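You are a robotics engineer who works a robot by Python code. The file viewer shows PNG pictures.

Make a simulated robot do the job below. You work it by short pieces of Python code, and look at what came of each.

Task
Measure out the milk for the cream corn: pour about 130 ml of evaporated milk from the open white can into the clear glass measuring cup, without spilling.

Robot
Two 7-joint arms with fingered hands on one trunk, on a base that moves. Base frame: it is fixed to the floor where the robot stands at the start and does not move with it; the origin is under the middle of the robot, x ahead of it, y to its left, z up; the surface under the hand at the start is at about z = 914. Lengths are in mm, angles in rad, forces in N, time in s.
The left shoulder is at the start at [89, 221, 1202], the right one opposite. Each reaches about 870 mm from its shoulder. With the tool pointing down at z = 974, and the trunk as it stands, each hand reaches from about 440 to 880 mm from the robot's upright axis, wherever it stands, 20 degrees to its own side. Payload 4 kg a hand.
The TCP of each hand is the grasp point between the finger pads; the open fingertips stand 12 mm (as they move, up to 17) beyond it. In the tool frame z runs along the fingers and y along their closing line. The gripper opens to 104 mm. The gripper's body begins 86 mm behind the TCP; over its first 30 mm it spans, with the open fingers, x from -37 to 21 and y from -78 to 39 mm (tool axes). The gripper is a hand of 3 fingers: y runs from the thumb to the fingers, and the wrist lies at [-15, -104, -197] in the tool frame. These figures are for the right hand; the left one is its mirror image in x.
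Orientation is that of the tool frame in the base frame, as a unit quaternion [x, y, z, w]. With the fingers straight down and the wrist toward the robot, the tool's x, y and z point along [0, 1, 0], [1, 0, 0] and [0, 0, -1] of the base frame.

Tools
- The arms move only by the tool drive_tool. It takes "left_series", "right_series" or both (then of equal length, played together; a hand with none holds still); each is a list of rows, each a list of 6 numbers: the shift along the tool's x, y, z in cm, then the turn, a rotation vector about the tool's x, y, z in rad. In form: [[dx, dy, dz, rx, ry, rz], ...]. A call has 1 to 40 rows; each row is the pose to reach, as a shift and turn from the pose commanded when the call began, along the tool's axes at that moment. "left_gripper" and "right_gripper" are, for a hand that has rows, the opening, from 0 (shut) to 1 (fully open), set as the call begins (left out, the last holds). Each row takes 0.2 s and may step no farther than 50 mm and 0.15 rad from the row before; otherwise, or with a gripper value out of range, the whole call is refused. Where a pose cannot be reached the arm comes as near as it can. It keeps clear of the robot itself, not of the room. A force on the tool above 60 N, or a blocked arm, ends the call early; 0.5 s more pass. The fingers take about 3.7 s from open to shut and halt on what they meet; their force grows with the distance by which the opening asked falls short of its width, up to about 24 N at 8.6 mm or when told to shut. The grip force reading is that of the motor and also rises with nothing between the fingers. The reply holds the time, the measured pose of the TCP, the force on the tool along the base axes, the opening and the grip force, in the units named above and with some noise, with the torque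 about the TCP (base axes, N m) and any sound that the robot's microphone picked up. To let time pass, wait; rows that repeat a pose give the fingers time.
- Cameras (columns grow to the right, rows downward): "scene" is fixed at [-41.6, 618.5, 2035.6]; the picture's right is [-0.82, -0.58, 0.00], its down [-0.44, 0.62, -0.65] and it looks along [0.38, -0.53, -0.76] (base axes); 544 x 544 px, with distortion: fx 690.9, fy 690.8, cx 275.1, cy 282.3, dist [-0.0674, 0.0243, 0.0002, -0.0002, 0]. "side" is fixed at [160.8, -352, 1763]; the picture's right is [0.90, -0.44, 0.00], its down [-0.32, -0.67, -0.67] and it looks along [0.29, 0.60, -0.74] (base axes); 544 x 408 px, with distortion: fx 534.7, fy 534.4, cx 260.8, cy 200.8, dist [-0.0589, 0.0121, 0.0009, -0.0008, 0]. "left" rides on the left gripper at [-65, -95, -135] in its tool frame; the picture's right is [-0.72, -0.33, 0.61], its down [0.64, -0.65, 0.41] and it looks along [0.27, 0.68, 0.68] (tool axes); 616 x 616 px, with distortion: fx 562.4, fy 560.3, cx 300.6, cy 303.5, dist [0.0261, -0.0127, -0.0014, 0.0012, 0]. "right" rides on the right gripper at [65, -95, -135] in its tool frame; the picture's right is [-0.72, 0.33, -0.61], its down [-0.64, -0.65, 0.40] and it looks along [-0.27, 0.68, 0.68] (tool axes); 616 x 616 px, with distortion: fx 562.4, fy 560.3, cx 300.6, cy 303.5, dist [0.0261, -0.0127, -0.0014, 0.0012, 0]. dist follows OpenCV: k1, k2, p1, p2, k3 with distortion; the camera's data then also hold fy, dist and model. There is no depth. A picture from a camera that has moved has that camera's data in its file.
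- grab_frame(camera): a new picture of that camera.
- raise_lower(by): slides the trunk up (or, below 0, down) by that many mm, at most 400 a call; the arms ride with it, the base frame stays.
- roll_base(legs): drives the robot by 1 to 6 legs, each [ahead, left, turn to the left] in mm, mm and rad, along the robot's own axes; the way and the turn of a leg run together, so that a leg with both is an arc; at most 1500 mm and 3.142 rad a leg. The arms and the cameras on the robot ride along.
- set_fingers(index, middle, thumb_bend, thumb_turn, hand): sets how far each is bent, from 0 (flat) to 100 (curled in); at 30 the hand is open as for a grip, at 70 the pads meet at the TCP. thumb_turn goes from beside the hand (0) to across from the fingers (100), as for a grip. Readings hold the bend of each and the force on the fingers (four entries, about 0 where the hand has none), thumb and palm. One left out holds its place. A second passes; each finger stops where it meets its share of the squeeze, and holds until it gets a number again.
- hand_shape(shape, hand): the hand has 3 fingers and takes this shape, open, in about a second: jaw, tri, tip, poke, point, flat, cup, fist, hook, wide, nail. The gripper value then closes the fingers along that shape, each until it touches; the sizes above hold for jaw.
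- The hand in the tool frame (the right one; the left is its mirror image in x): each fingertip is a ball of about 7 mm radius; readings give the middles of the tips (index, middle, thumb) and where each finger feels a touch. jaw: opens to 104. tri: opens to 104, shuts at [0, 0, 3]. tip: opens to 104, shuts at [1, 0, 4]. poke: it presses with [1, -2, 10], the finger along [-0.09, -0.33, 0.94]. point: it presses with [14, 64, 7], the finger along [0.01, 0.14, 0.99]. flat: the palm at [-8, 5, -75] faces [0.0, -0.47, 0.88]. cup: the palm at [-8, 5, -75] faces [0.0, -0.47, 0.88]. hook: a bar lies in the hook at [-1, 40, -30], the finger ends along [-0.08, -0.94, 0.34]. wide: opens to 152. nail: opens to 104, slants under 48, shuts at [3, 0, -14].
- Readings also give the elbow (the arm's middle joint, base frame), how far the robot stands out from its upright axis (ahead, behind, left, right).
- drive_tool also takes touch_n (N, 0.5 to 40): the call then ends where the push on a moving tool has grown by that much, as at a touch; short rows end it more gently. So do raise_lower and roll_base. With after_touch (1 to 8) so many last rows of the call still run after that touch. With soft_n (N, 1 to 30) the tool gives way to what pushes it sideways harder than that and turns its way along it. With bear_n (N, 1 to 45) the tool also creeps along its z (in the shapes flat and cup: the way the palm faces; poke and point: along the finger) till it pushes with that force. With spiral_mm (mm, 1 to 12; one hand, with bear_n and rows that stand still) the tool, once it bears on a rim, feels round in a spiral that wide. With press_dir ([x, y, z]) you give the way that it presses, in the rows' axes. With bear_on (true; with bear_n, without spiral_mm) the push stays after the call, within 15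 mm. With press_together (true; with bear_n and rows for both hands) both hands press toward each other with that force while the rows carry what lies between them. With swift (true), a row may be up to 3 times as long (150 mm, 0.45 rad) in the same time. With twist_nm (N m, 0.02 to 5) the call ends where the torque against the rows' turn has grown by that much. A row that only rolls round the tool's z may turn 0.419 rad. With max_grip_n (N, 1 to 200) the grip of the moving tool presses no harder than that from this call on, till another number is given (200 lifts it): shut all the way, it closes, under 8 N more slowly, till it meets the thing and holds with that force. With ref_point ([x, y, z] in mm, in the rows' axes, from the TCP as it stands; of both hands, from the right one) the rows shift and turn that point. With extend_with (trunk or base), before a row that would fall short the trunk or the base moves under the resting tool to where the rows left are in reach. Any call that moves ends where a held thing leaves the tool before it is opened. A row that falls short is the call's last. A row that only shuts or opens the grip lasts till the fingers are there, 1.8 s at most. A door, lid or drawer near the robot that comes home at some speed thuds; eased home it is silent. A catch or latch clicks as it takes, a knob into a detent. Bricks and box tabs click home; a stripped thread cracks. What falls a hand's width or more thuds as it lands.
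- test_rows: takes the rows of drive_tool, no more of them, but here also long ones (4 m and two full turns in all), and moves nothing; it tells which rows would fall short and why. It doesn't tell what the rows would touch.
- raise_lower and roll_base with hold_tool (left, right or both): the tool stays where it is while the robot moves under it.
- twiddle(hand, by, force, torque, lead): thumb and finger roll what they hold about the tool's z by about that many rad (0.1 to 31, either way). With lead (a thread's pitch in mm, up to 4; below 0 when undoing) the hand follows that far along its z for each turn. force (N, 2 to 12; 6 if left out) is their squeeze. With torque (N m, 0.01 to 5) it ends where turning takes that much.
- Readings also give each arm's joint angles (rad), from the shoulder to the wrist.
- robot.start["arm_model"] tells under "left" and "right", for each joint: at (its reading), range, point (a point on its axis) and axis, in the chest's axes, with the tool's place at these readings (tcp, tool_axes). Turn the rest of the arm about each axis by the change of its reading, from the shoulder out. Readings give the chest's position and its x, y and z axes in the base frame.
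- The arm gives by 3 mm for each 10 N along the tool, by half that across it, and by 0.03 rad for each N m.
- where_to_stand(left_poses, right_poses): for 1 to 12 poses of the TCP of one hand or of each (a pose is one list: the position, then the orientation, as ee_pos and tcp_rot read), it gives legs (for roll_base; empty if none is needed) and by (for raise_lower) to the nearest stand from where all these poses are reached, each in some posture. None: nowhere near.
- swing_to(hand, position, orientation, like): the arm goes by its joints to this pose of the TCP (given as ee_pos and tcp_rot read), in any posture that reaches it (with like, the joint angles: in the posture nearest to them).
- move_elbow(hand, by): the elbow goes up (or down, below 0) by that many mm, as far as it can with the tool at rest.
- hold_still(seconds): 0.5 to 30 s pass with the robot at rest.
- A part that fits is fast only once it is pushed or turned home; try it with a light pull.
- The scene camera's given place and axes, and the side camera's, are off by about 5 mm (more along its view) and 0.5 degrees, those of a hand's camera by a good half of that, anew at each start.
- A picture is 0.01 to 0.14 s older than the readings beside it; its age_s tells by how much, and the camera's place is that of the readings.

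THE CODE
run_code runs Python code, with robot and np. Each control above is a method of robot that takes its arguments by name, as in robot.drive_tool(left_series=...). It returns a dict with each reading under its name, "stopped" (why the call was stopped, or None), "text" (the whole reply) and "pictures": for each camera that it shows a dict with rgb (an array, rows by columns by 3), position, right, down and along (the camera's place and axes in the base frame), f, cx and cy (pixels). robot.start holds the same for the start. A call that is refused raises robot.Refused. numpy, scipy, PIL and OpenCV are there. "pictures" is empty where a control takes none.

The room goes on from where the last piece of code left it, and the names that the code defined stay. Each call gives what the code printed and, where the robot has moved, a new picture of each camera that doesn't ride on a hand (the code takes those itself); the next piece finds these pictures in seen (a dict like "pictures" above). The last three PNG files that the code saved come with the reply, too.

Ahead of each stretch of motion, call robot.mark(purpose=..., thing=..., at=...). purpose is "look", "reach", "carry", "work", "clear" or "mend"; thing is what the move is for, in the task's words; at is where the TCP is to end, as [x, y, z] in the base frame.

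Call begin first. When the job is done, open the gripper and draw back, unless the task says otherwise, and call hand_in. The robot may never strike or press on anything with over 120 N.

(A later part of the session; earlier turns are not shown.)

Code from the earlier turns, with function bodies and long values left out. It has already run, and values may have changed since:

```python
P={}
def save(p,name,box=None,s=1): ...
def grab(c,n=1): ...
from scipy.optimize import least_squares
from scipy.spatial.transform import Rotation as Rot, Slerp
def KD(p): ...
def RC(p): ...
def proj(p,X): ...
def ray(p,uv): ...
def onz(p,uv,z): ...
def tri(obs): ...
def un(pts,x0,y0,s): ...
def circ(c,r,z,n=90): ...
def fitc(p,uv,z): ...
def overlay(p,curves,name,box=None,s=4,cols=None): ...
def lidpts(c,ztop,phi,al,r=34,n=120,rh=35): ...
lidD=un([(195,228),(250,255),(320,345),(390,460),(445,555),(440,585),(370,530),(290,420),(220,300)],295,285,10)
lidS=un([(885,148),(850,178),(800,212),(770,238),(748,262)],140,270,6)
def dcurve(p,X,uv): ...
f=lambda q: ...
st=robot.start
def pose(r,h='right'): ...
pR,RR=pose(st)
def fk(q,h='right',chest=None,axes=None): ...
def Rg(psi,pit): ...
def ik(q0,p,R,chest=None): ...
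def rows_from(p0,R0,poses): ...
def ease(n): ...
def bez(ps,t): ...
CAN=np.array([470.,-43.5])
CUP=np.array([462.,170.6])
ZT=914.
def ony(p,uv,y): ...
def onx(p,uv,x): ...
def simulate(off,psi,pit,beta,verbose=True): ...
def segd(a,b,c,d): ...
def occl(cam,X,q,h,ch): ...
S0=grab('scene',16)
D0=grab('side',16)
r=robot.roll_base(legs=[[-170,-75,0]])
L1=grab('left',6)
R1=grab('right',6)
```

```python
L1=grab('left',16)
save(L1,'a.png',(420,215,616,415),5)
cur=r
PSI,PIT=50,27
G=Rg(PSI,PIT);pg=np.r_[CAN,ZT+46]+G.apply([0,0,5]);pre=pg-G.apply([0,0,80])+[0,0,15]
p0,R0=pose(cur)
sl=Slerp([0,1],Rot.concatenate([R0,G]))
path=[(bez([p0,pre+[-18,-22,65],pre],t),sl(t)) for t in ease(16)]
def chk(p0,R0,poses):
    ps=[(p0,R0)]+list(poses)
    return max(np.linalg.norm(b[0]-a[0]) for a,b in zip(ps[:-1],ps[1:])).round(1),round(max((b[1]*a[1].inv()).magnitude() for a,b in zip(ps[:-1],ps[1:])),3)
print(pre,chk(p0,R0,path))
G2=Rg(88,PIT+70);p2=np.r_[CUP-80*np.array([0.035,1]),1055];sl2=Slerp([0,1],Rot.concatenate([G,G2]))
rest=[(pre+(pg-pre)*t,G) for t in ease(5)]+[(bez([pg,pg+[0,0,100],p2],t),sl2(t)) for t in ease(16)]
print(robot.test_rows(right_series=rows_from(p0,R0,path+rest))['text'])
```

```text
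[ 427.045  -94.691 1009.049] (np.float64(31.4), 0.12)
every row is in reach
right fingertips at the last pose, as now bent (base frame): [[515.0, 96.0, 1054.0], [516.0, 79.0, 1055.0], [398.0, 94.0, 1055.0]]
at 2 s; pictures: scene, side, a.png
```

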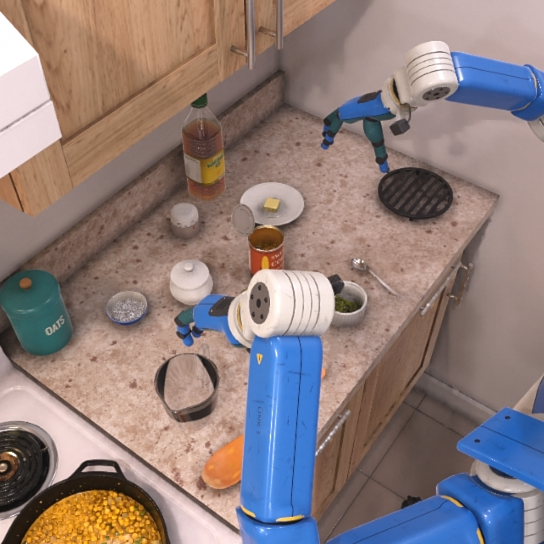

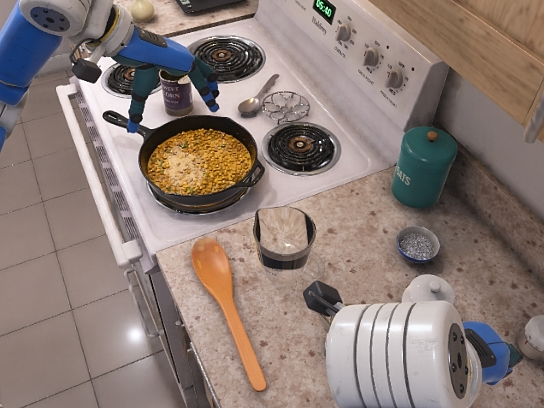

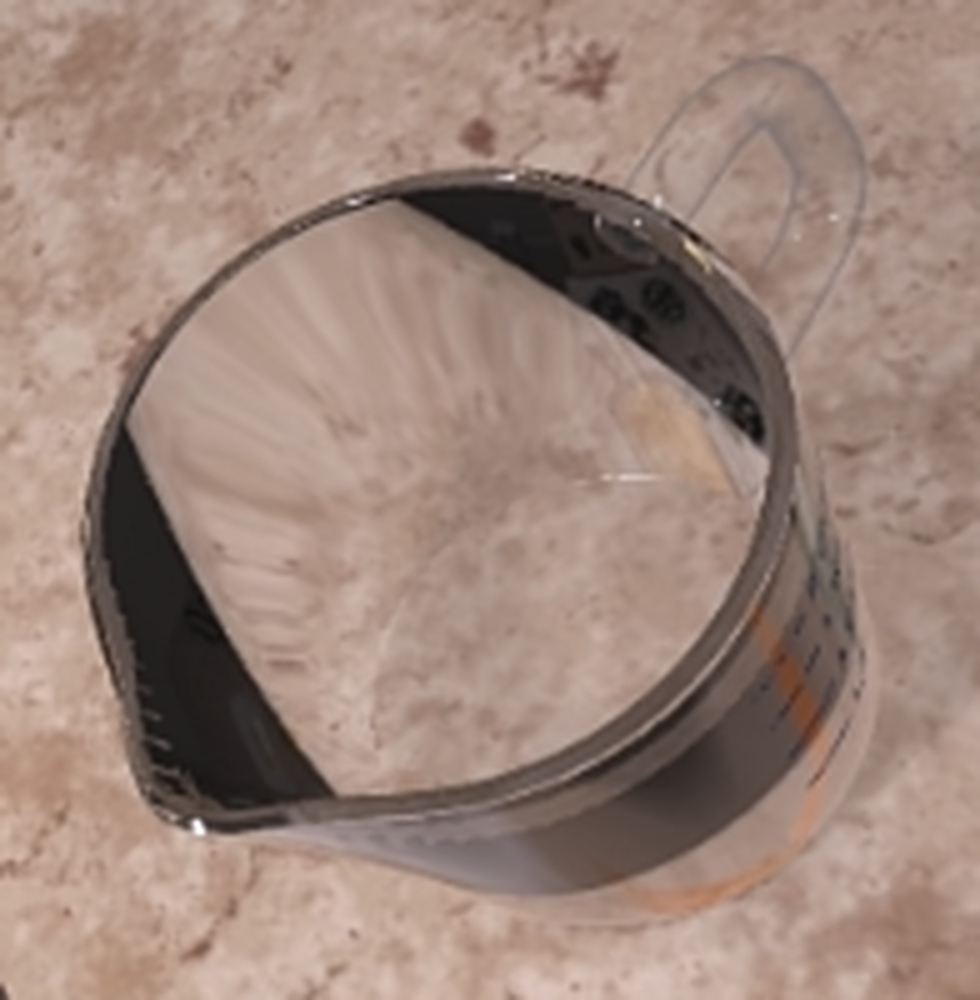

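```python
def show(r,h='right'):
    print('t',r['t'],'stopped',r['stopped'])
    for k in r:
        if k.startswith(h+'_') or k in('chest position',) or (k not in st and k not in('pictures',)): print(' ',k,r[k])
robot.mark(purpose='reach',thing='open white can of evaporated milk',at=pg.round().tolist())
r=robot.drive_tool(right_series=rows_from(p0,R0,path),right_gripper=1.0)
cmd=path[-1];cur=r
show(r);print(pose(r)[0]-cmd[0],(pose(r)[1]*cmd[1].inv()).as_rotvec())
R2=grab('right',10);save(R2,'r.png',s=1.6)
```

```text
t 6.6 stopped None
  right_ee_pos [425.3, -93.3, 1010.9]
  right_tcp_rot [0.773, 0.36, 0.473, -0.221]
  right_contact_force [0.1, 0.0, 0.5]
  right_wrist_torque [-0.03, 0.02, -0.01]
  right_gripper_width 103.8
  right_gripper_force 0.2
  right_shape jaw
  right_bend [30.0, 30.0, 30.0, 97.0]
  right_finger forces [0.0, 0.0, 0.1, 0.0, 0.0, 0.0]
  right_fingertips [[6.1, 57.4, 3.0], [-10.6, 58.1, 4.0], [0.0, -58.6, 1.4]]
  right_joint angles [0.89, 0.819, -1.087, 2.159, 0.005, -1.3, 2.639]
  right_elbow [147.7, -480.3, 1072.4]
  right joints allow a turn about the tool's z of [1.571, -4.363]
  chest position [-168.9, -71.9, 1189.5]
[-1.745  1.391  1.851] [ 0.     0.001 -0.   ]
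at 7 s; pictures: scene, side, r.png
```

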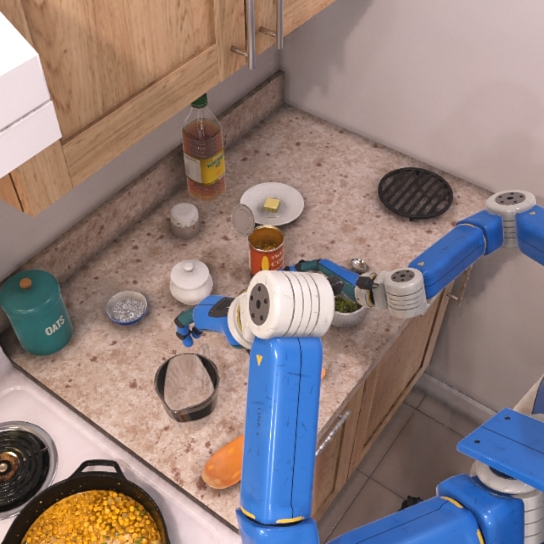

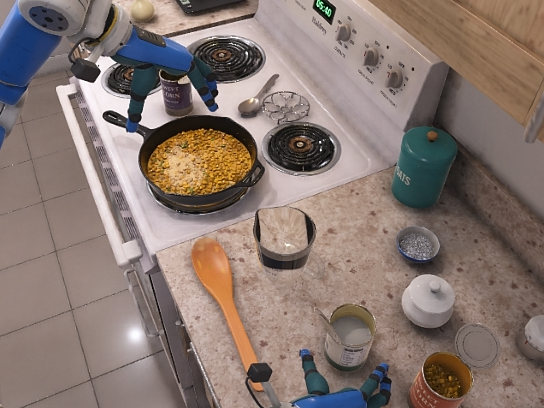

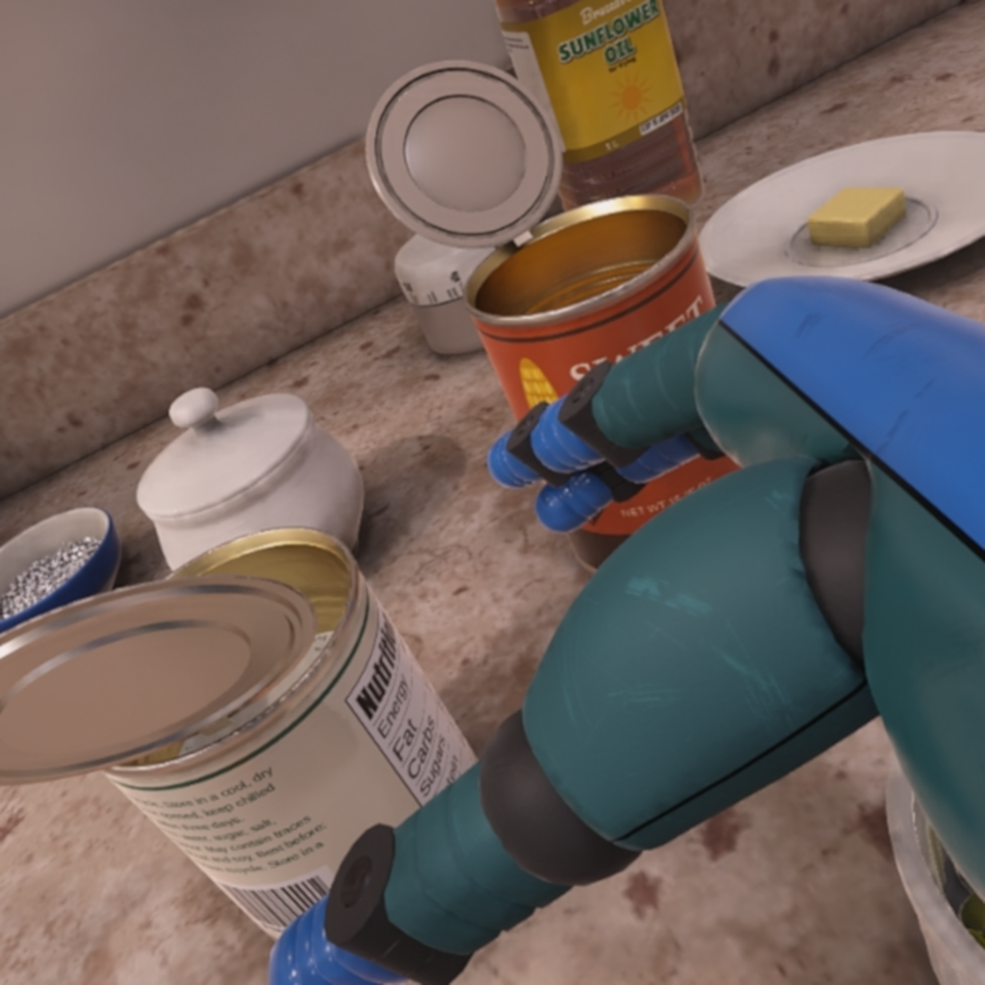

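```python
def onx(p,uv,x):
    d=ray(p,uv);return p['position']+d*((x-p['position'][0])/d[:,0])[:,None]
lidR=un([(0,634),(60,607),(130,585),(220,574),(280,583),(312,605),(316,630),(295,668),(240,710),(170,745),(100,768),(40,782),(0,785)],0,0,1.6)
f=lambda q:np.r_[dcurve(D0,lidpts((468.9,-43.4),q[3]+2,q[0],q[1],q[2],rh=q[4]),lidD),dcurve(S0,lidpts((471.4,-43.6),q[3]+2,q[0],q[1],q[2],rh=q[4]),lidS),0.3*dcurve(R2,lidpts(CAN,q[3],q[0],q[1],q[2],rh=q[4]),lidR)]
for a0 in [2.0,2.3,2.5]:
  for ph in [2.9,3.14,3.4]:
    s=least_squares(f,[ph,a0,34,1012,35]);print(np.degrees(s.x[:2]),s.x[2:],s.cost)
    if a0==2.0 and ph==2.9 or s.cost<best.cost: best=s
q=best.x;LID=q
overlay(R2,[circ(CAN,36.6,1012),circ(CAN,36.6,914),lidpts(CAN,q[3],q[0],q[1],q[2],rh=q[4])],'a.png',(0,300,316,616),3.2)
save(R2,'b.png',(0,300,316,616),3.2)
D2=grab('side',8);p,R=pose(cur)
overlay(D2,[lidpts((468.9,-43.4),q[3]+2,q[0],q[1],q[2],rh=q[4]),p+R.apply(cur['right_fingertips'])],'c.png',(280,285,403,408),8)
```

```text
[179.091 119.924] [  32.414 1018.059   33.114] 4.3345226360608375
[179.091 119.924] [  32.414 1018.059   33.114] 4.334522636061309
[179.091 119.924] [  32.414 1018.059   33.114] 4.334522636060421
[179.091 119.924] [  32.414 1018.059   33.114] 4.334522636060715
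[179.091 119.924] [  32.414 1018.059   33.114] 4.334522636061673
[179.091 119.924] [  32.414 1018.059   33.114] 4.334522636061542
[182.621 338.965] [-180.315 1048.043   48.51 ] 91.39228301981697
[179.495 281.391] [  38.332 1050.193   46.702] 885.3165280593959
[179.495 281.392] [  38.331 1050.194   46.704] 885.316528724746
at 7 s; pictures: a.png, b.png, c.png
```

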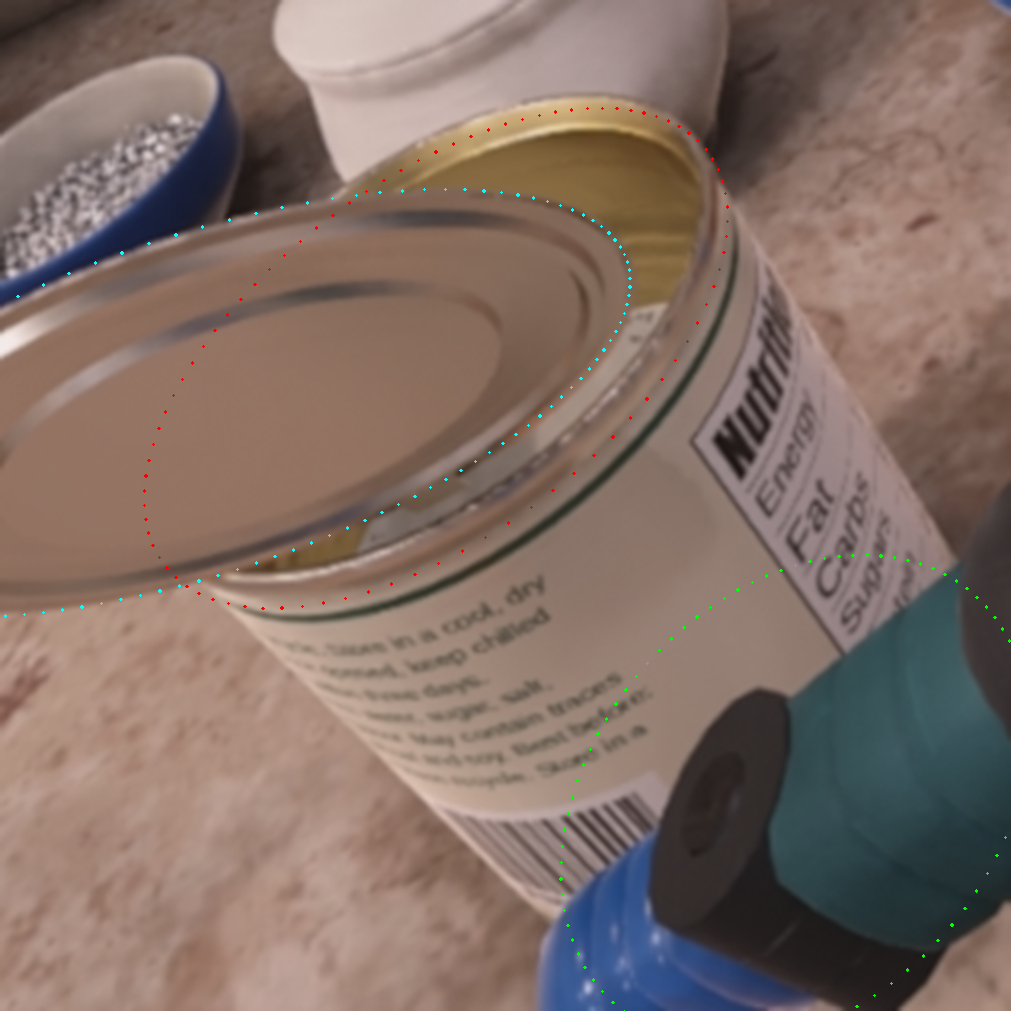

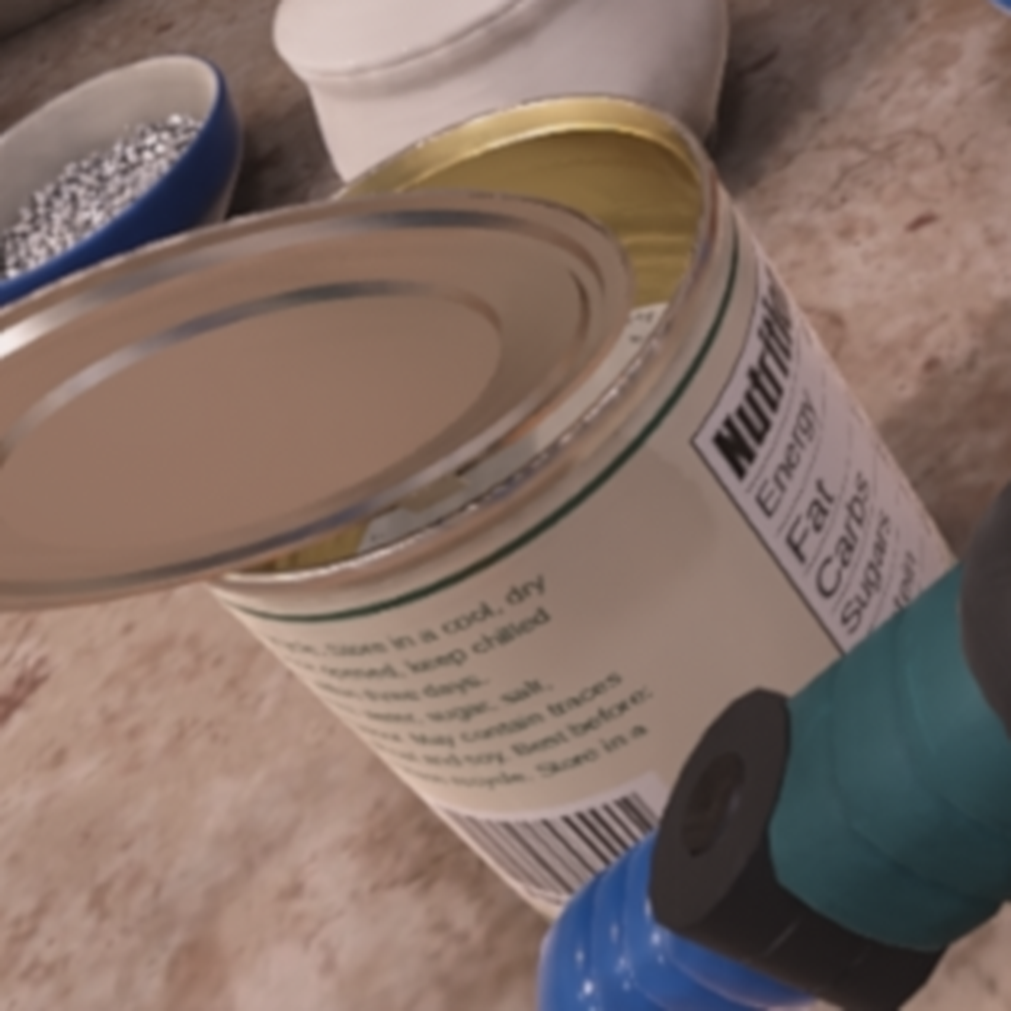

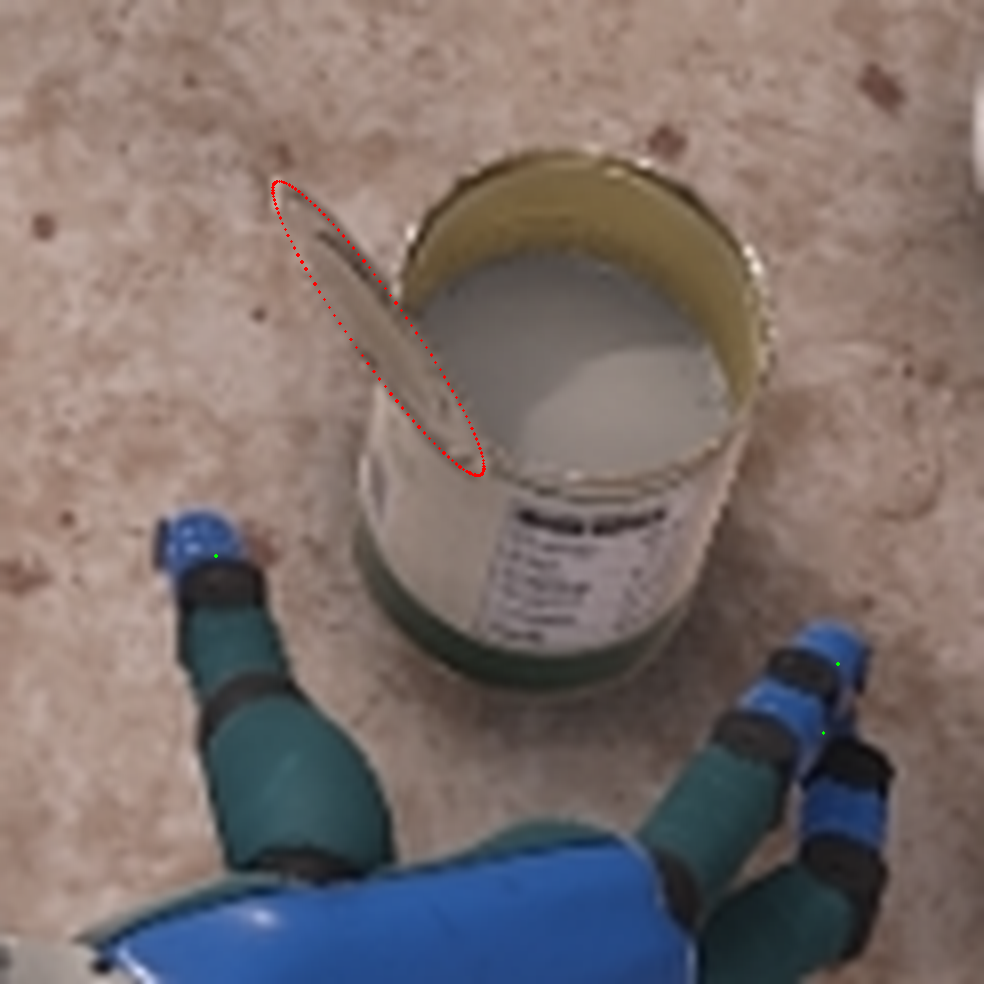

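```python
rimR=un([(345,185),(400,150),(470,117),(540,98),(600,96),(660,110),(700,143),(722,190),(716,250),(690,310),(640,385),(580,445),(500,505),(420,548),(340,574),(280,580),(222,574)],0,300,3.2)
silR=un([(755,240),(830,355),(950,550),(260,630),(430,802),(550,915)],0,300,3.2)
def sil(p,uv,c,ax=(0,0,1)):
    d=ray(p,uv);n=np.cross(d,ax);n/=np.linalg.norm(n,axis=1)[:,None]
    return np.abs(n@(np.array(c)-p['position']))
def f(q):
    return np.r_[dcurve(R2,circ(q[:2],q[3],q[2],180),rimR)/1.0,(sil(R2,silR,q[:3])-q[4])/0.3,(q[:2]-[470.5,-44])/2.5]
s=least_squares(f,[470,-43.5,1013,36,36]);print(s.x,s.fun)
print([robot.grab_frame(camera='right')['pictures']['right']['position'] for i in range(3)],R2['position'])
cupL=un([(86,540),(100,440),(150,350),(230,262),(330,200),(430,172),(530,170),(630,192),(720,255),(780,340),(797,440),(780,560),(720,660),(630,740),(520,795)],420,215,5)
for z in [1006,1010,1014,1018]: print(z,fitc(L1,cupL,z))
print(tri([(L1,un([(185,822)],420,215,5)),(S0,un([(205,855)],140,270,6)),(D0,un([(180,150)],240,195,10))]))
```

```text
[ 470.456  -44.198 1014.131   36.137   35.388] [ 1.191  1.337  1.303  0.734  0.53   1.302  1.487  0.569  1.021  0.851  1.407  1.057  0.751  0.409  0.368  1.502  1.873 -1.152  0.14  -0.13   0.118  1.242
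 -0.219 -0.018 -0.079]
[array([ 294.9,  -99.1, 1130.7]), array([ 294.9,  -99.1, 1130.7]), array([ 294.9,  -99.1, 1130.7])] [ 294.9  -99.1 1130.7]
1006 (array([470.6, 176.5,  58. ]), np.float64(0.3))
1010 (array([468.2, 176.4,  57.5]), np.float64(0.29))
1014 (array([465.7, 176.3,  56.9]), np.float64(0.29))
1018 (array([463.3, 176.2,  56.4]), np.float64(0.29))
(array([ 438.419,  235.166, 1016.976]), [array([ 3.41, -0.14]), array([-0.25,  0.55]), array([ 0.28, -1.17])])
at 7 s; pictures: none, as the robot has not moved
```

```python
CAN=np.array([470.5,-44.2]);CUP=np.array([464.,173.]);ZTOP=1014.;ZCUP=1015.
pg=np.r_[CAN,963]+G.apply([0,0,5])
p0=pose(cur)[0];p0=(p0*2+cmd[0])/3
path=[(bez([p0,pg-G.apply([0,0,40]),pg],t),G) for t in ease(7)]
robot.mark(purpose='reach',thing='open white can of evaporated milk',at=pg.round().tolist())
r=robot.drive_tool(right_series=rows_from(p0,G,path))
cmd=path[-1];cur=r
show(r);print(pose(r)[0]-cmd[0],(pose(r)[1]*cmd[1].inv()).as_rotvec())
R3=grab('right',10);save(R3,'r.png',s=1.6)
D3=grab('side',8);save(D3,'c.png',(280,285,403,408),8)
```

```text
t 8.5 stopped None
  right_ee_pos [472.5, -40.7, 962.0]
  right_tcp_rot [0.773, 0.36, 0.473, -0.221]
  right_contact_force [0.6, -0.2, -0.3]
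  right_wrist_torque [0.04, 0.02, -0.01]
  right_gripper_width 103.8
  right_gripper_force 0.0
  right_shape jaw
  right_bend [30.0, 30.0, 30.0, 97.0]
  right_finger forces [0.0, 0.1, 0.0, 0.0, 0.0, 0.1]
  right_fingertips [[6.1, 57.4, 3.0], [-10.6, 58.1, 4.0], [0.0, -58.6, 1.4]]
  right_joint angles [0.869, 0.588, -1.094, 1.854, -0.103, -1.19, 2.604]
  right_elbow [161.7, -412.7, 1033.7]
  right joints allow a turn about the tool's z of [2.094, -4.538]
  chest position [-168.8, -71.6, 1189.3]
[-0.864  0.087  1.27 ] [ 0.     0.001 -0.   ]
at 9 s; pictures: scene, side, r.png, c.png
```

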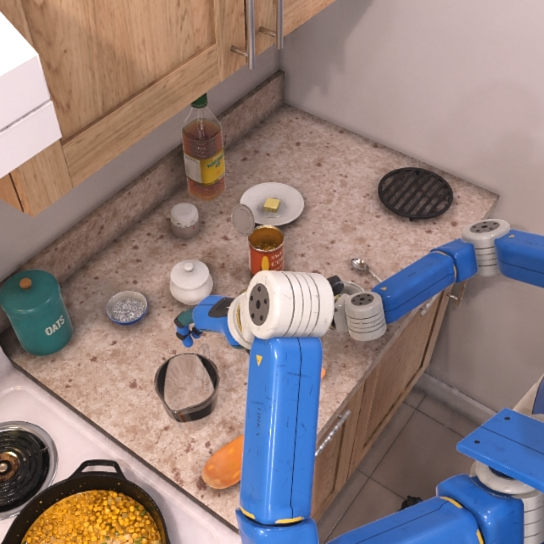

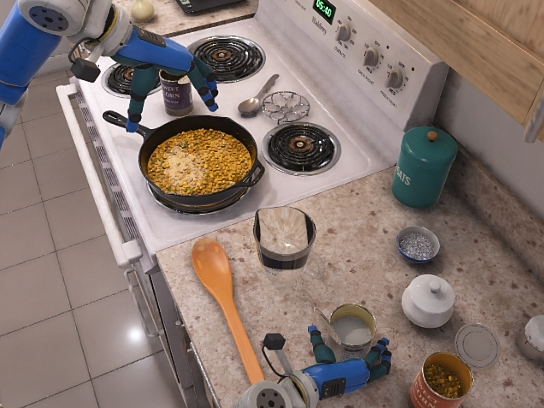

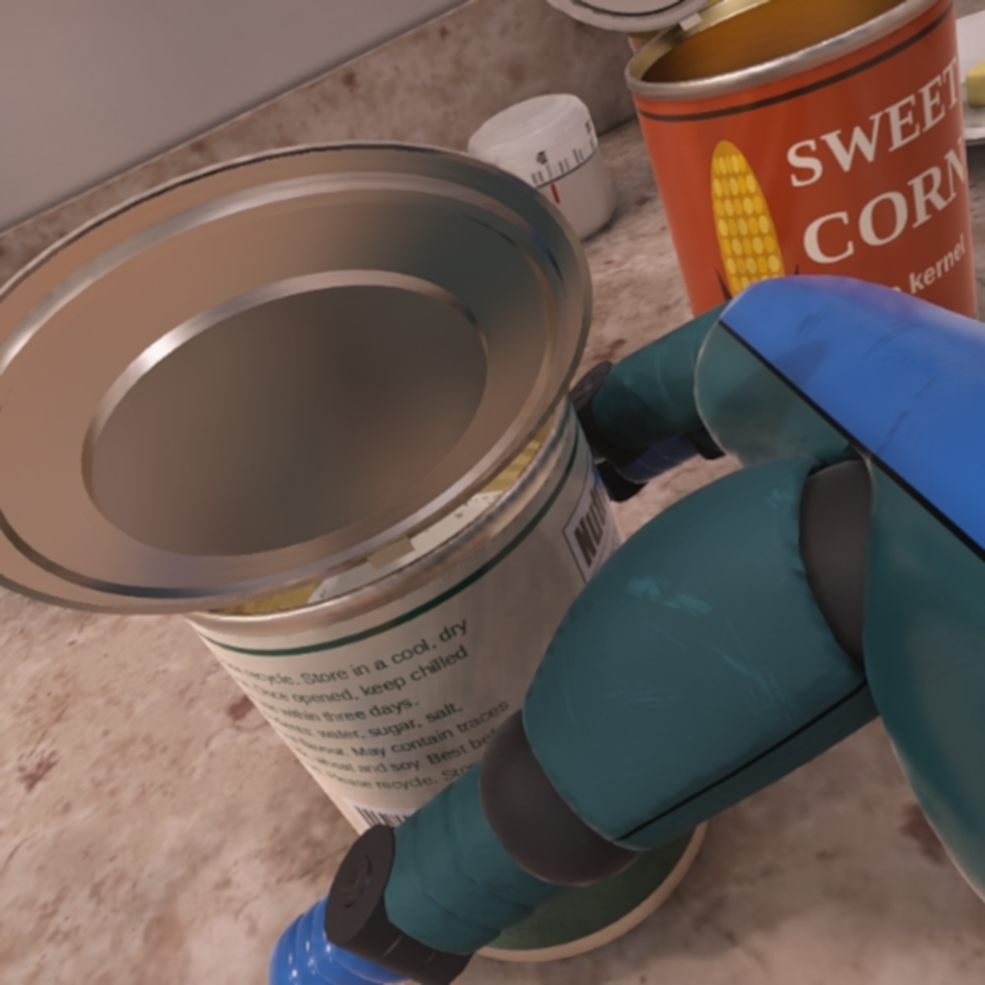

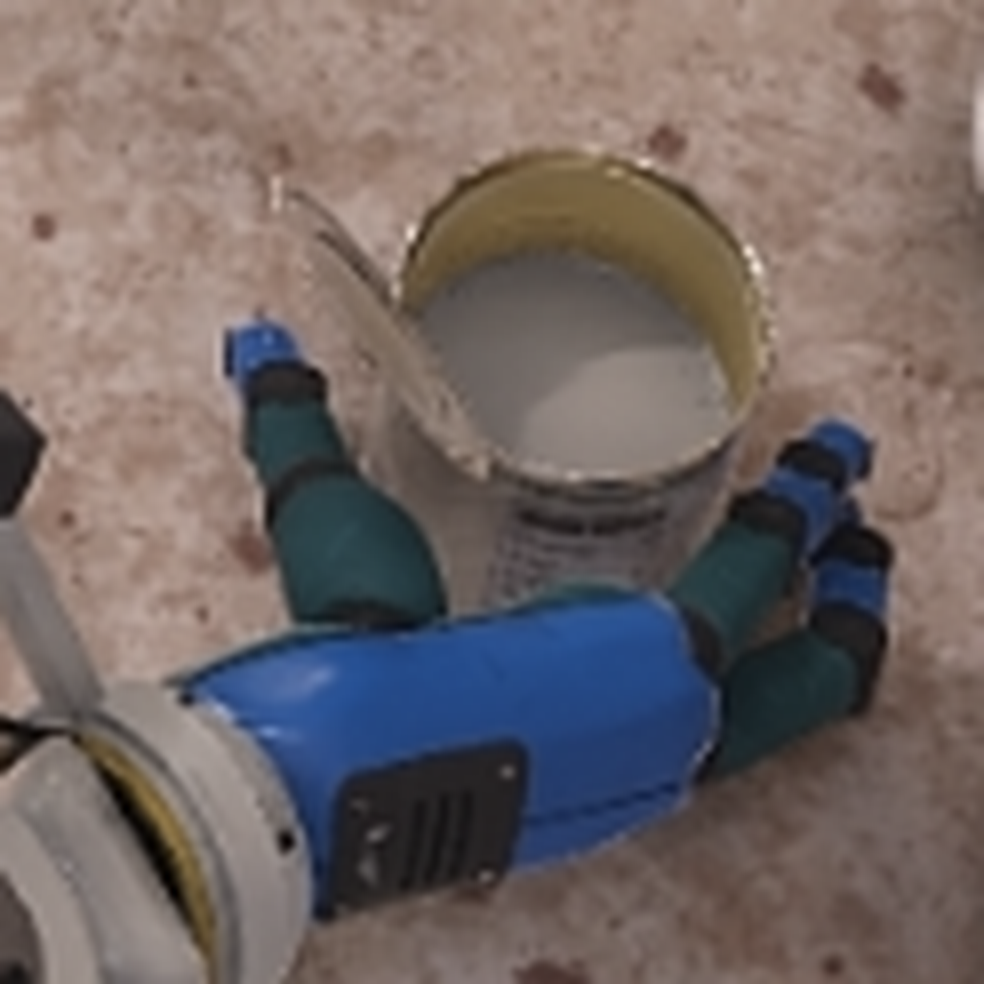

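```python
r=robot.drive_tool(right_series=[[0]*6],right_gripper=0.0,max_grip_n=18)
cur=r;show(r);print(r['text'][-600:])
R4=grab('right',6);save(R4,'r.png',s=1.6)
D4=grab('side',8);save(D4,'c.png',(280,285,403,408),8)
```

```text
t 10.6 stopped None
  left_mean force [-0.04, 0.14, -0.05]
  right_ee_pos [472.6, -41.4, 962.0]
  right_tcp_rot [0.773, 0.361, 0.474, -0.221]
  right_contact_force [0.6, 0.2, -0.3]
  right_mean force [0.28, 0.17, 0.08]
  right_wrist_torque [-0.03, 0.01, 0.01]
  right_gripper_width 63.4
  right_gripper_force 18.4
  right_shape jaw
  right_bend [45.0, 43.0, 47.0, 99.0]
  right_finger forces [10.9, 6.9, 0.0, 0.0, 17.1, 0.1]
  right_fingertips [[5.8, 40.4, 4.2], [-11.1, 41.1, 4.0], [-0.7, -38.1, 2.9]]
  right_touch [[4.6, 35.3, 3.1], [-11.1, 36.8, 3.0], [0.0, -33.6, 0.5]]
  right_joint angles [0.871, 0.586, -1.094, 1.852, -0.103, -1.19, 2.604]
  right_elbow [164.3, -416.5, 1034.3]
  right joints allow a turn about the tool's z of [2.094, -4.538]
  chest position [-168.6, -71.4, 1189.3]
, 0.0, 0.0, 17.1, 0.1]
right_fingertips: [[5.8, 40.4, 4.2], [-11.1, 41.1, 4.0], [-0.7, -38.1, 2.9]]
right_touch: [[4.6, 35.3, 3.1], [-11.1, 36.8, 3.0], [0.0, -33.6, 0.5]]
right_joint angles: [0.871, 0.586, -1.094, 1.852, -0.103, -1.19, 2.604]
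right_elbow: [164.3, -416.5, 1034.3]
right joints allow a turn about the tool's z of: [2.094, -4.538]
trunk travel left (down, up): [-604.0, 336.0]
robot x, y, heading: [-173.6, -73.9, 0.003]
stands out: [690.0, 333.0, 580.0, 405.0]
chest position: [-168.6, -71.4, 1189.3]
chest axes: [[1.0, -0.0018, -0.0026], [0.0018, 1.0, -0.0013], [0.0026, 0.0013, 1.0]]
at 11 s; pictures: scene, side, r.png, c.png
```

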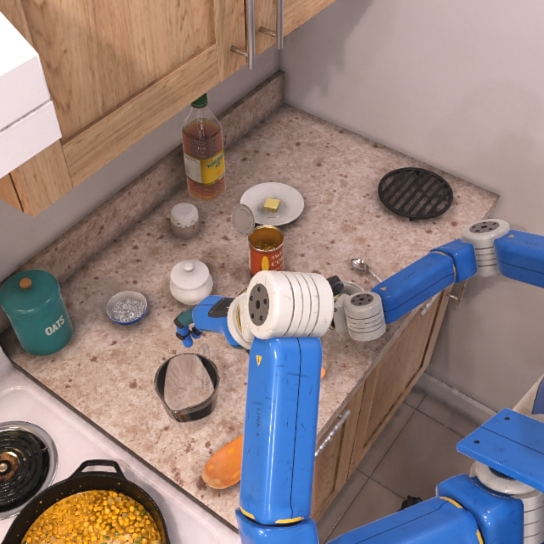

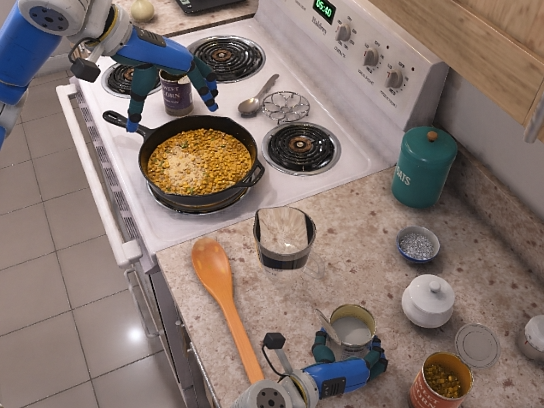

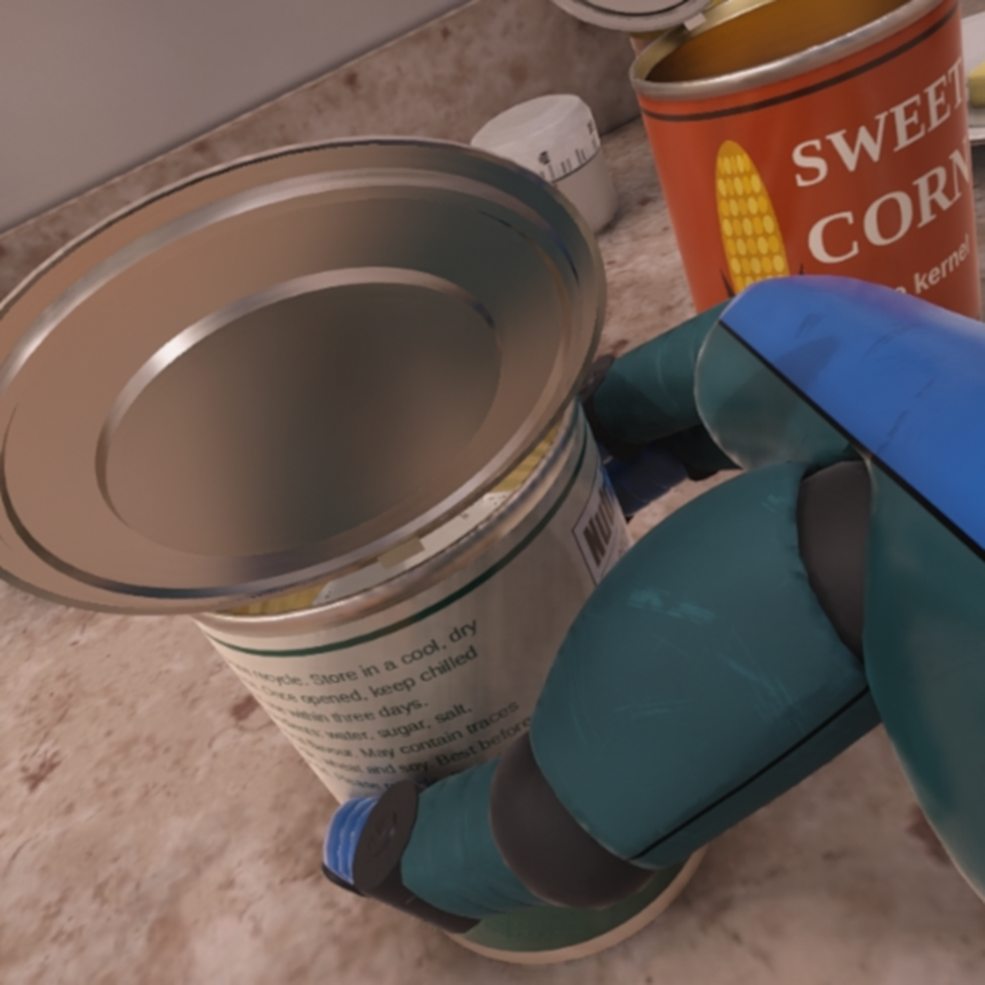

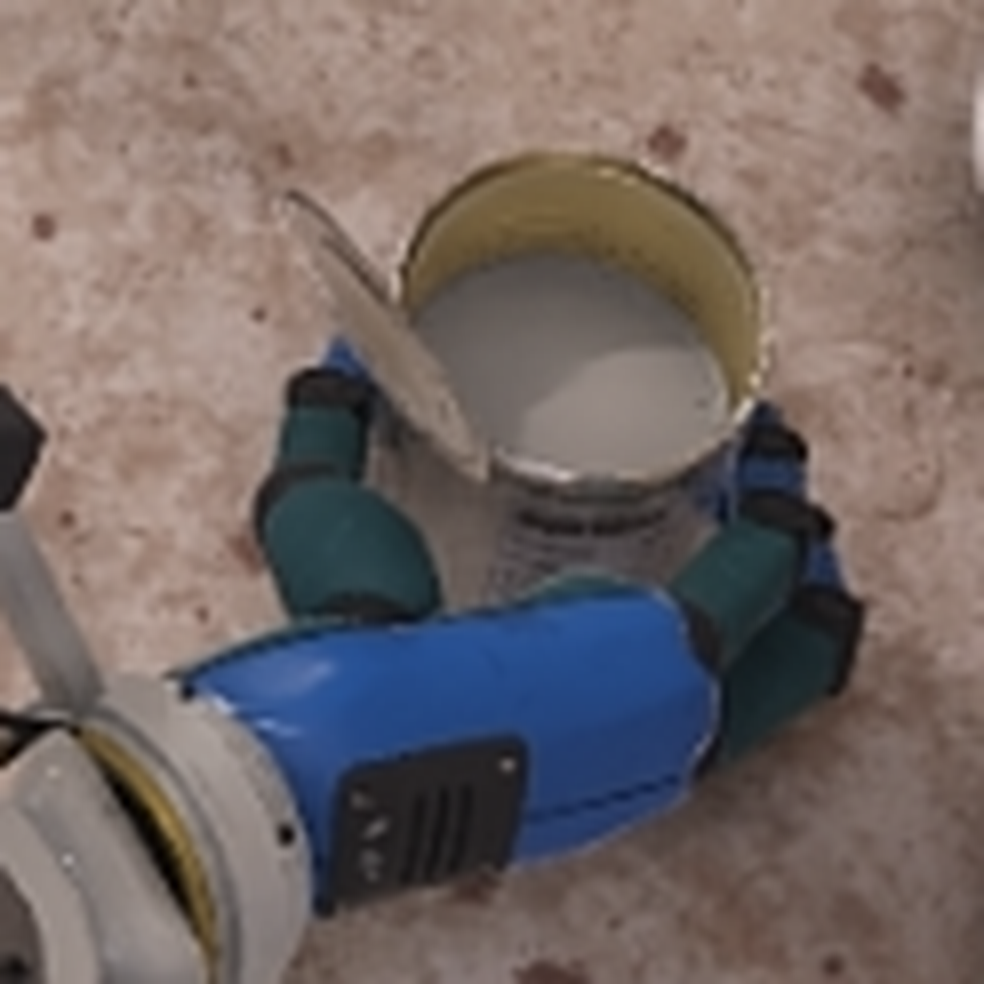

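```python
# can pose from the two hand pictures (before closing)
botR3=un([(480,955),(530,962),(580,952),(630,925),(675,885),(700,845)],0,0,1.6)
silR3=un([(192,625),(270,722),(358,832),(580,432),(622,535)],0,0,1.6)
rimR3=un([(205,613),(260,617),(320,604),(400,572),(480,517),(540,452)],0,0,1.6)
def f(q):
    return np.r_[dcurve(R2,circ(q[:2],q[3],q[2],180),rimR),(sil(R2,silR,q[:3])-q[4])/0.3,(sil(R3,silR3,q[:3])-q[4])/0.3,dcurve(R3,circ(q[:2],q[3],q[5],180),botR3),dcurve(R3,circ(q[:2],q[3],q[2],180),rimR3)*.5,(q[:2]-[470.5,-44])/2.5]
s=least_squares(f,[470,-43.5,1013,36,36,915]);print(s.x,s.fun)
rng=np.random.default_rng(0)
def Vrem(th,r=34.7,H=96.,rl=35.3,head=0.):
    x=np.linspace(-r,r,801);w=2*np.sqrt(np.maximum(r*r-x*x,0));t=np.radians(th)
    h=np.clip(H-(rl-x)*np.tan(t)+head/np.cos(t),0,H);return np.trapezoid(w*h,x)/1000 if hasattr(np,'trapezoid') else np.trapz(w*h,x)/1000
for d0 in [33,35,37]:
    V0=np.pi*34.7**2*(96-d0)/1000
    print(d0,round(V0),[(t,round(V0-Vrem(t))) for t in [42,45,50,55,58,60,62,63,64,65,66,68]])
# milk edge in the side picture
milkD2=un([(420,318),(450,280),(500,256),(555,248),(610,258),(660,287),(705,335),(727,385),(730,420)],280,285,8)
rimD2=un([(400,295),(412,235),(465,178),(560,150),(650,168),(720,215),(760,280),(768,350),(745,420),(690,467),(600,487),(520,473)],280,285,8)
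c,_=fitc(D2,rimD2,1016);print(c)
for z in [978,980,982,984]: print(z,np.linalg.norm(onz(D2,milkD2,z)[:,:2]-c[:2],axis=1))
# handle
print(tri([(L1,un([(790,60)],420,215,5)),(S0,un([(385,443)],140,270,6))]))
botL=un([(875,690),(860,770),(810,850),(740,900),(650,925),(560,920)],420,215,5)
print(fitc(L1,botL,917),np.linalg.norm(onz(L1,botL,917)[:,:2]-[465.1,176.3],axis=1))
inL=un([(372,700),(385,640),(420,580),(470,530),(540,492),(620,476)],420,215,5)
for z in [918,921,924,927]: print(z,np.linalg.norm(onz(L1,inL,z)[:,:2]-[465.1,176.3],axis=1))
```

```text
[ 476.568  -42.193 1010.446   37.226   36.659  912.227] [ 0.58   0.762  0.792  0.32   0.781  1.179  0.833  1.614  2.215  2.102  2.679  2.33   1.997  1.607  0.747  0.492  1.099 -1.011  0.326  0.047 -0.278  0.885
 -0.627  0.679  0.677  0.739 -1.373 -0.064  0.706  0.805  0.039  1.247  0.227  0.444  2.215  2.337  2.886  2.797  3.316  3.028  2.427  0.723]
33 238 [(42, -5), (45, 9), (50, 34), (55, 66), (58, 87), (60, 101), (62, 114), (63, 121), (64, 127), (65, 134), (66, 140), (68, 152)]
35 231 [(42, -12), (45, 1), (50, 27), (55, 58), (58, 79), (60, 93), (62, 106), (63, 113), (64, 120), (65, 126), (66, 132), (68, 144)]
37 223 [(42, -20), (45, -6), (50, 19), (55, 51), (58, 72), (60, 85), (62, 99), (63, 106), (64, 112), (65, 118), (66, 125), (68, 137)]
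[468.6 -44.   36.6]
978 [33.264 34.879 35.535 36.429 36.76  36.05  35.482 34.999 34.402]
980 [32.85  34.136 34.521 35.262 35.559 34.932 34.602 34.422 34.063]
982 [32.47  33.417 33.519 34.098 34.358 33.82  33.74  33.875 33.759]
984 [32.126 32.724 32.529 32.937 33.158 32.714 32.898 33.359 33.491]
(array([ 491.19 ,   89.591, 1005.902]), [array([-0.76, -1.74]), array([0.41, 0.75])])
(array([460.8, 176.9,  41.3]), np.float64(0.12)) [43.626 44.426 45.514 45.729 45.223 44.506]
918 [44.051 43.876 43.381 43.296 43.057 42.6  ]
921 [42.854 42.387 41.691 41.546 41.412 41.231]
924 [41.69  40.916 40.005 39.797 39.775 39.887]
927 [40.561 39.465 38.324 38.047 38.147 38.571]
at 11 s; pictures: none, as the robot has not moved
```

```python
pG,RG=pose(cur);RG=G
pG=np.array([472.6,-41.0,961.8])
cmdG=cmd
Ctop=G.inv().apply(np.array([471.,-44.5,1013])-pG);AX=G.inv().apply([0,0,1]);FW=G.inv().apply([np.cos(np.radians(PSI)),np.sin(np.radians(PSI)),0]);LT=np.cross(AX,FW)
LIP=Ctop+36.4*FW;print(Ctop,LIP)
a=np.linspace(0,2*np.pi,72)
canpts=np.concatenate([Ctop-h*AX+36.6*(np.outer(np.cos(a),FW)+np.outer(np.sin(a),LT)) for h in np.linspace(0,99,34)]+[Ctop-99*AX+rr*(np.outer(np.cos(a),FW)+np.outer(np.sin(a),LT)) for rr in (10,20,30)])
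lidT=G.inv().apply(lidpts(CAN,LID[3],LID[0],LID[1],LID[2]+1,rh=LID[4])-pG)
fing=np.array([[5.8,40,4],[-11,41,4],[-13,52,-10],[-15,55,-35],[0,-38,3],[0,-48,-15],[0,-48,-45],[-17,30,-65]])
hd=np.array([492-464,88-173.]);hd/=np.linalg.norm(hd)
cuppts=np.concatenate([circ(CUP,57-(12*k/10),ZCUP-10*k,120) for k in range(10)]+[circ(CUP,53,ZCUP,120)]+[np.array([[*(CUP+hd*rr+np.array([-hd[1],hd[0]])*w),z] for rr in np.arange(55,93,3) for w in(-7,0,7) for z in (1008,990,970,950)])])
from scipy.spatial import cKDTree
ct=cKDTree(cuppts)
def clear(p,R): return [round(ct.query(p+R.apply(X))[0].min()-m,1) for X,m in((canpts,0),(lidT,0),(fing,10))]
BETA=85
def pourpose(th,back,up,beta=None):
    beta=BETA if beta is None else beta
    R=Rg(beta,PIT+th);b=np.radians(BETA)
    lip=np.r_[CUP-back*np.array([np.cos(b),np.sin(b)]),ZCUP+up]
    return lip-R.apply(LIP),R
for back in [22,28,34]:
    print(back,[(th,next(up for up in range(5,130) if min(clear(*pourpose(th,back,up)))>10)) for th in [30,35,40,45,50,55,60,66]])
```

```text
[ 43.935   1.024 -26.55 ] [60.461  1.024  5.883]
22 [(30, 85), (35, 78), (40, 70), (45, 57), (50, 47), (55, 38), (60, 32), (66, 27)]
28 [(30, 84), (35, 76), (40, 63), (45, 51), (50, 42), (55, 34), (60, 29), (66, 25)]
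34 [(30, 82), (35, 68), (40, 55), (45, 45), (50, 37), (55, 30), (60, 26), (66, 22)]
at 11 s; pictures: none, as the robot has not moved
```

```python
BETA=80
for back in [22]:
    tab=[(th,next(up for up in range(5,130) if min(clear(*pourpose(th,back,up)))>10)) for th in [30,34,40,45,50,55,60,66,70]];print(tab)
UP=lambda th: np.interp(th,*np.array(tab).T)+1
pe,Re=pourpose(34,22,UP(34))
path=[]
for t in ease(16):
    u=np.clip((t-0.12)/0.88,0,1);u=u**1.4
    path.append((bez([pG,pG+[0,0,105],pe+[0,-70,8],pe],t),Rg(PSI+(BETA-PSI)*u,PIT+34*u)))
print(pe,chk(pG,G,path),[min(clear(*x)) for x in path])
pour=[pourpose(th,22,UP(th)) for th in range(38,72,4)]
txt=robot.test_rows(right_series=rows_from(pG,G,path+pour))['text'];print(txt)
pl,Rl=pose(cur,'left');lt=pl+Rl.apply(cur['left_fingertips'])
print([np.linalg.norm(lt-(p+R.apply([-15,-104,-197])),axis=1).min().round() for p,R in pour])
assert txt.startswith('every row') and min(min(clear(*x)) for x in path)>9
robot.mark(purpose='carry',thing='open white can of evaporated milk',at=pe.round().tolist())
r=robot.drive_tool(right_series=rows_from(pG,G,path))
cmd=path[-1];cur=r
show(r);print(pose(r)[0]-cmd[0],(pose(r)[1]*cmd[1].inv()).as_rotvec())
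robot.mark(purpose='work',thing='evaporated milk into the clear glass measuring cup',at=pe.round().tolist())
W0=[]
for i in range(2):
    r=robot.hold_still(seconds=2);W0.append(r['right_mean force']);print({k:r[k] for k in r if 'mean' in k})
cur=r
R5=grab('right',6);save(R5,'r.png',s=1.6)
L5=grab('left',6);save(L5,'l.png',s=1.6)
```

```text
[(30, 81), (34, 71), (40, 58), (45, 50), (50, 43), (55, 37), (60, 32), (66, 27), (70, 24)]
[ 449.493   96.627 1062.834] (np.float64(16.8), 0.092) [np.float64(93.1), np.float64(92.8), np.float64(91.6), np.float64(88.7), np.float64(83.9), np.float64(77.4), np.float64(69.5), np.float64(60.6), np.float64(51.0), np.float64(41.4), np.float64(32.4), np.float64(24.6), np.float64(18.5), np.float64(14.3), np.float64(11.6), np.float64(10.7)]
every row is in reach
right fingertips at the last pose, as now bent (base frame): [[489.0, 92.0, 1048.0], [488.0, 75.0, 1051.0], [411.0, 100.0, 1050.0]]
[np.float64(220.0), np.float64(209.0), np.float64(197.0), np.float64(184.0), np.float64(171.0), np.float64(157.0), np.float64(143.0), np.float64(129.0), np.float64(115.0)]
t 14.7 stopped None
  right_ee_pos [450.7, 97.1, 1062.9]
  right_tcp_rot [0.741, 0.623, 0.192, -0.161]
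  right_contact_force [0.6, 0.0, -2.6]
  right_wrist_torque [0.03, 0.01, -0.03]
  right_gripper_width 63.0
  right_gripper_force 17.6
  right_shape jaw
  right_bend [45.0, 44.0, 47.0, 99.0]
  right_finger forces [10.8, 7.0, 0.0, 0.0, 17.4, 0.0]
  right_fingertips [[5.5, 39.5, 4.4], [-11.7, 40.4, 4.0], [-0.5, -38.8, 3.6]]
  right_touch [[5.0, 34.9, 2.7], [-11.9, 36.3, 2.7], [0.4, -33.1, 0.0]]
  right_joint angles [1.435, 0.372, -1.073, 1.522, 0.777, -1.304, 1.768]
  right_elbow [240.6, -301.9, 1176.3]
  right joints allow a turn about the tool's z of [1.396, -1.047]
  chest position [-168.0, -71.4, 1187.8]
[1.207 0.473 0.066] [ 0.    -0.001  0.002]
{'left_mean force': [0.01, 0.04, 0.11], 'right_mean force': [-0.06, 0.02, -2.8]}
{'left_mean force': [-0.07, -0.06, 0.02], 'right_mean force': [-0.05, -0.15, -2.84]}
at 19 s; pictures: scene, side, r.png, l.png
```

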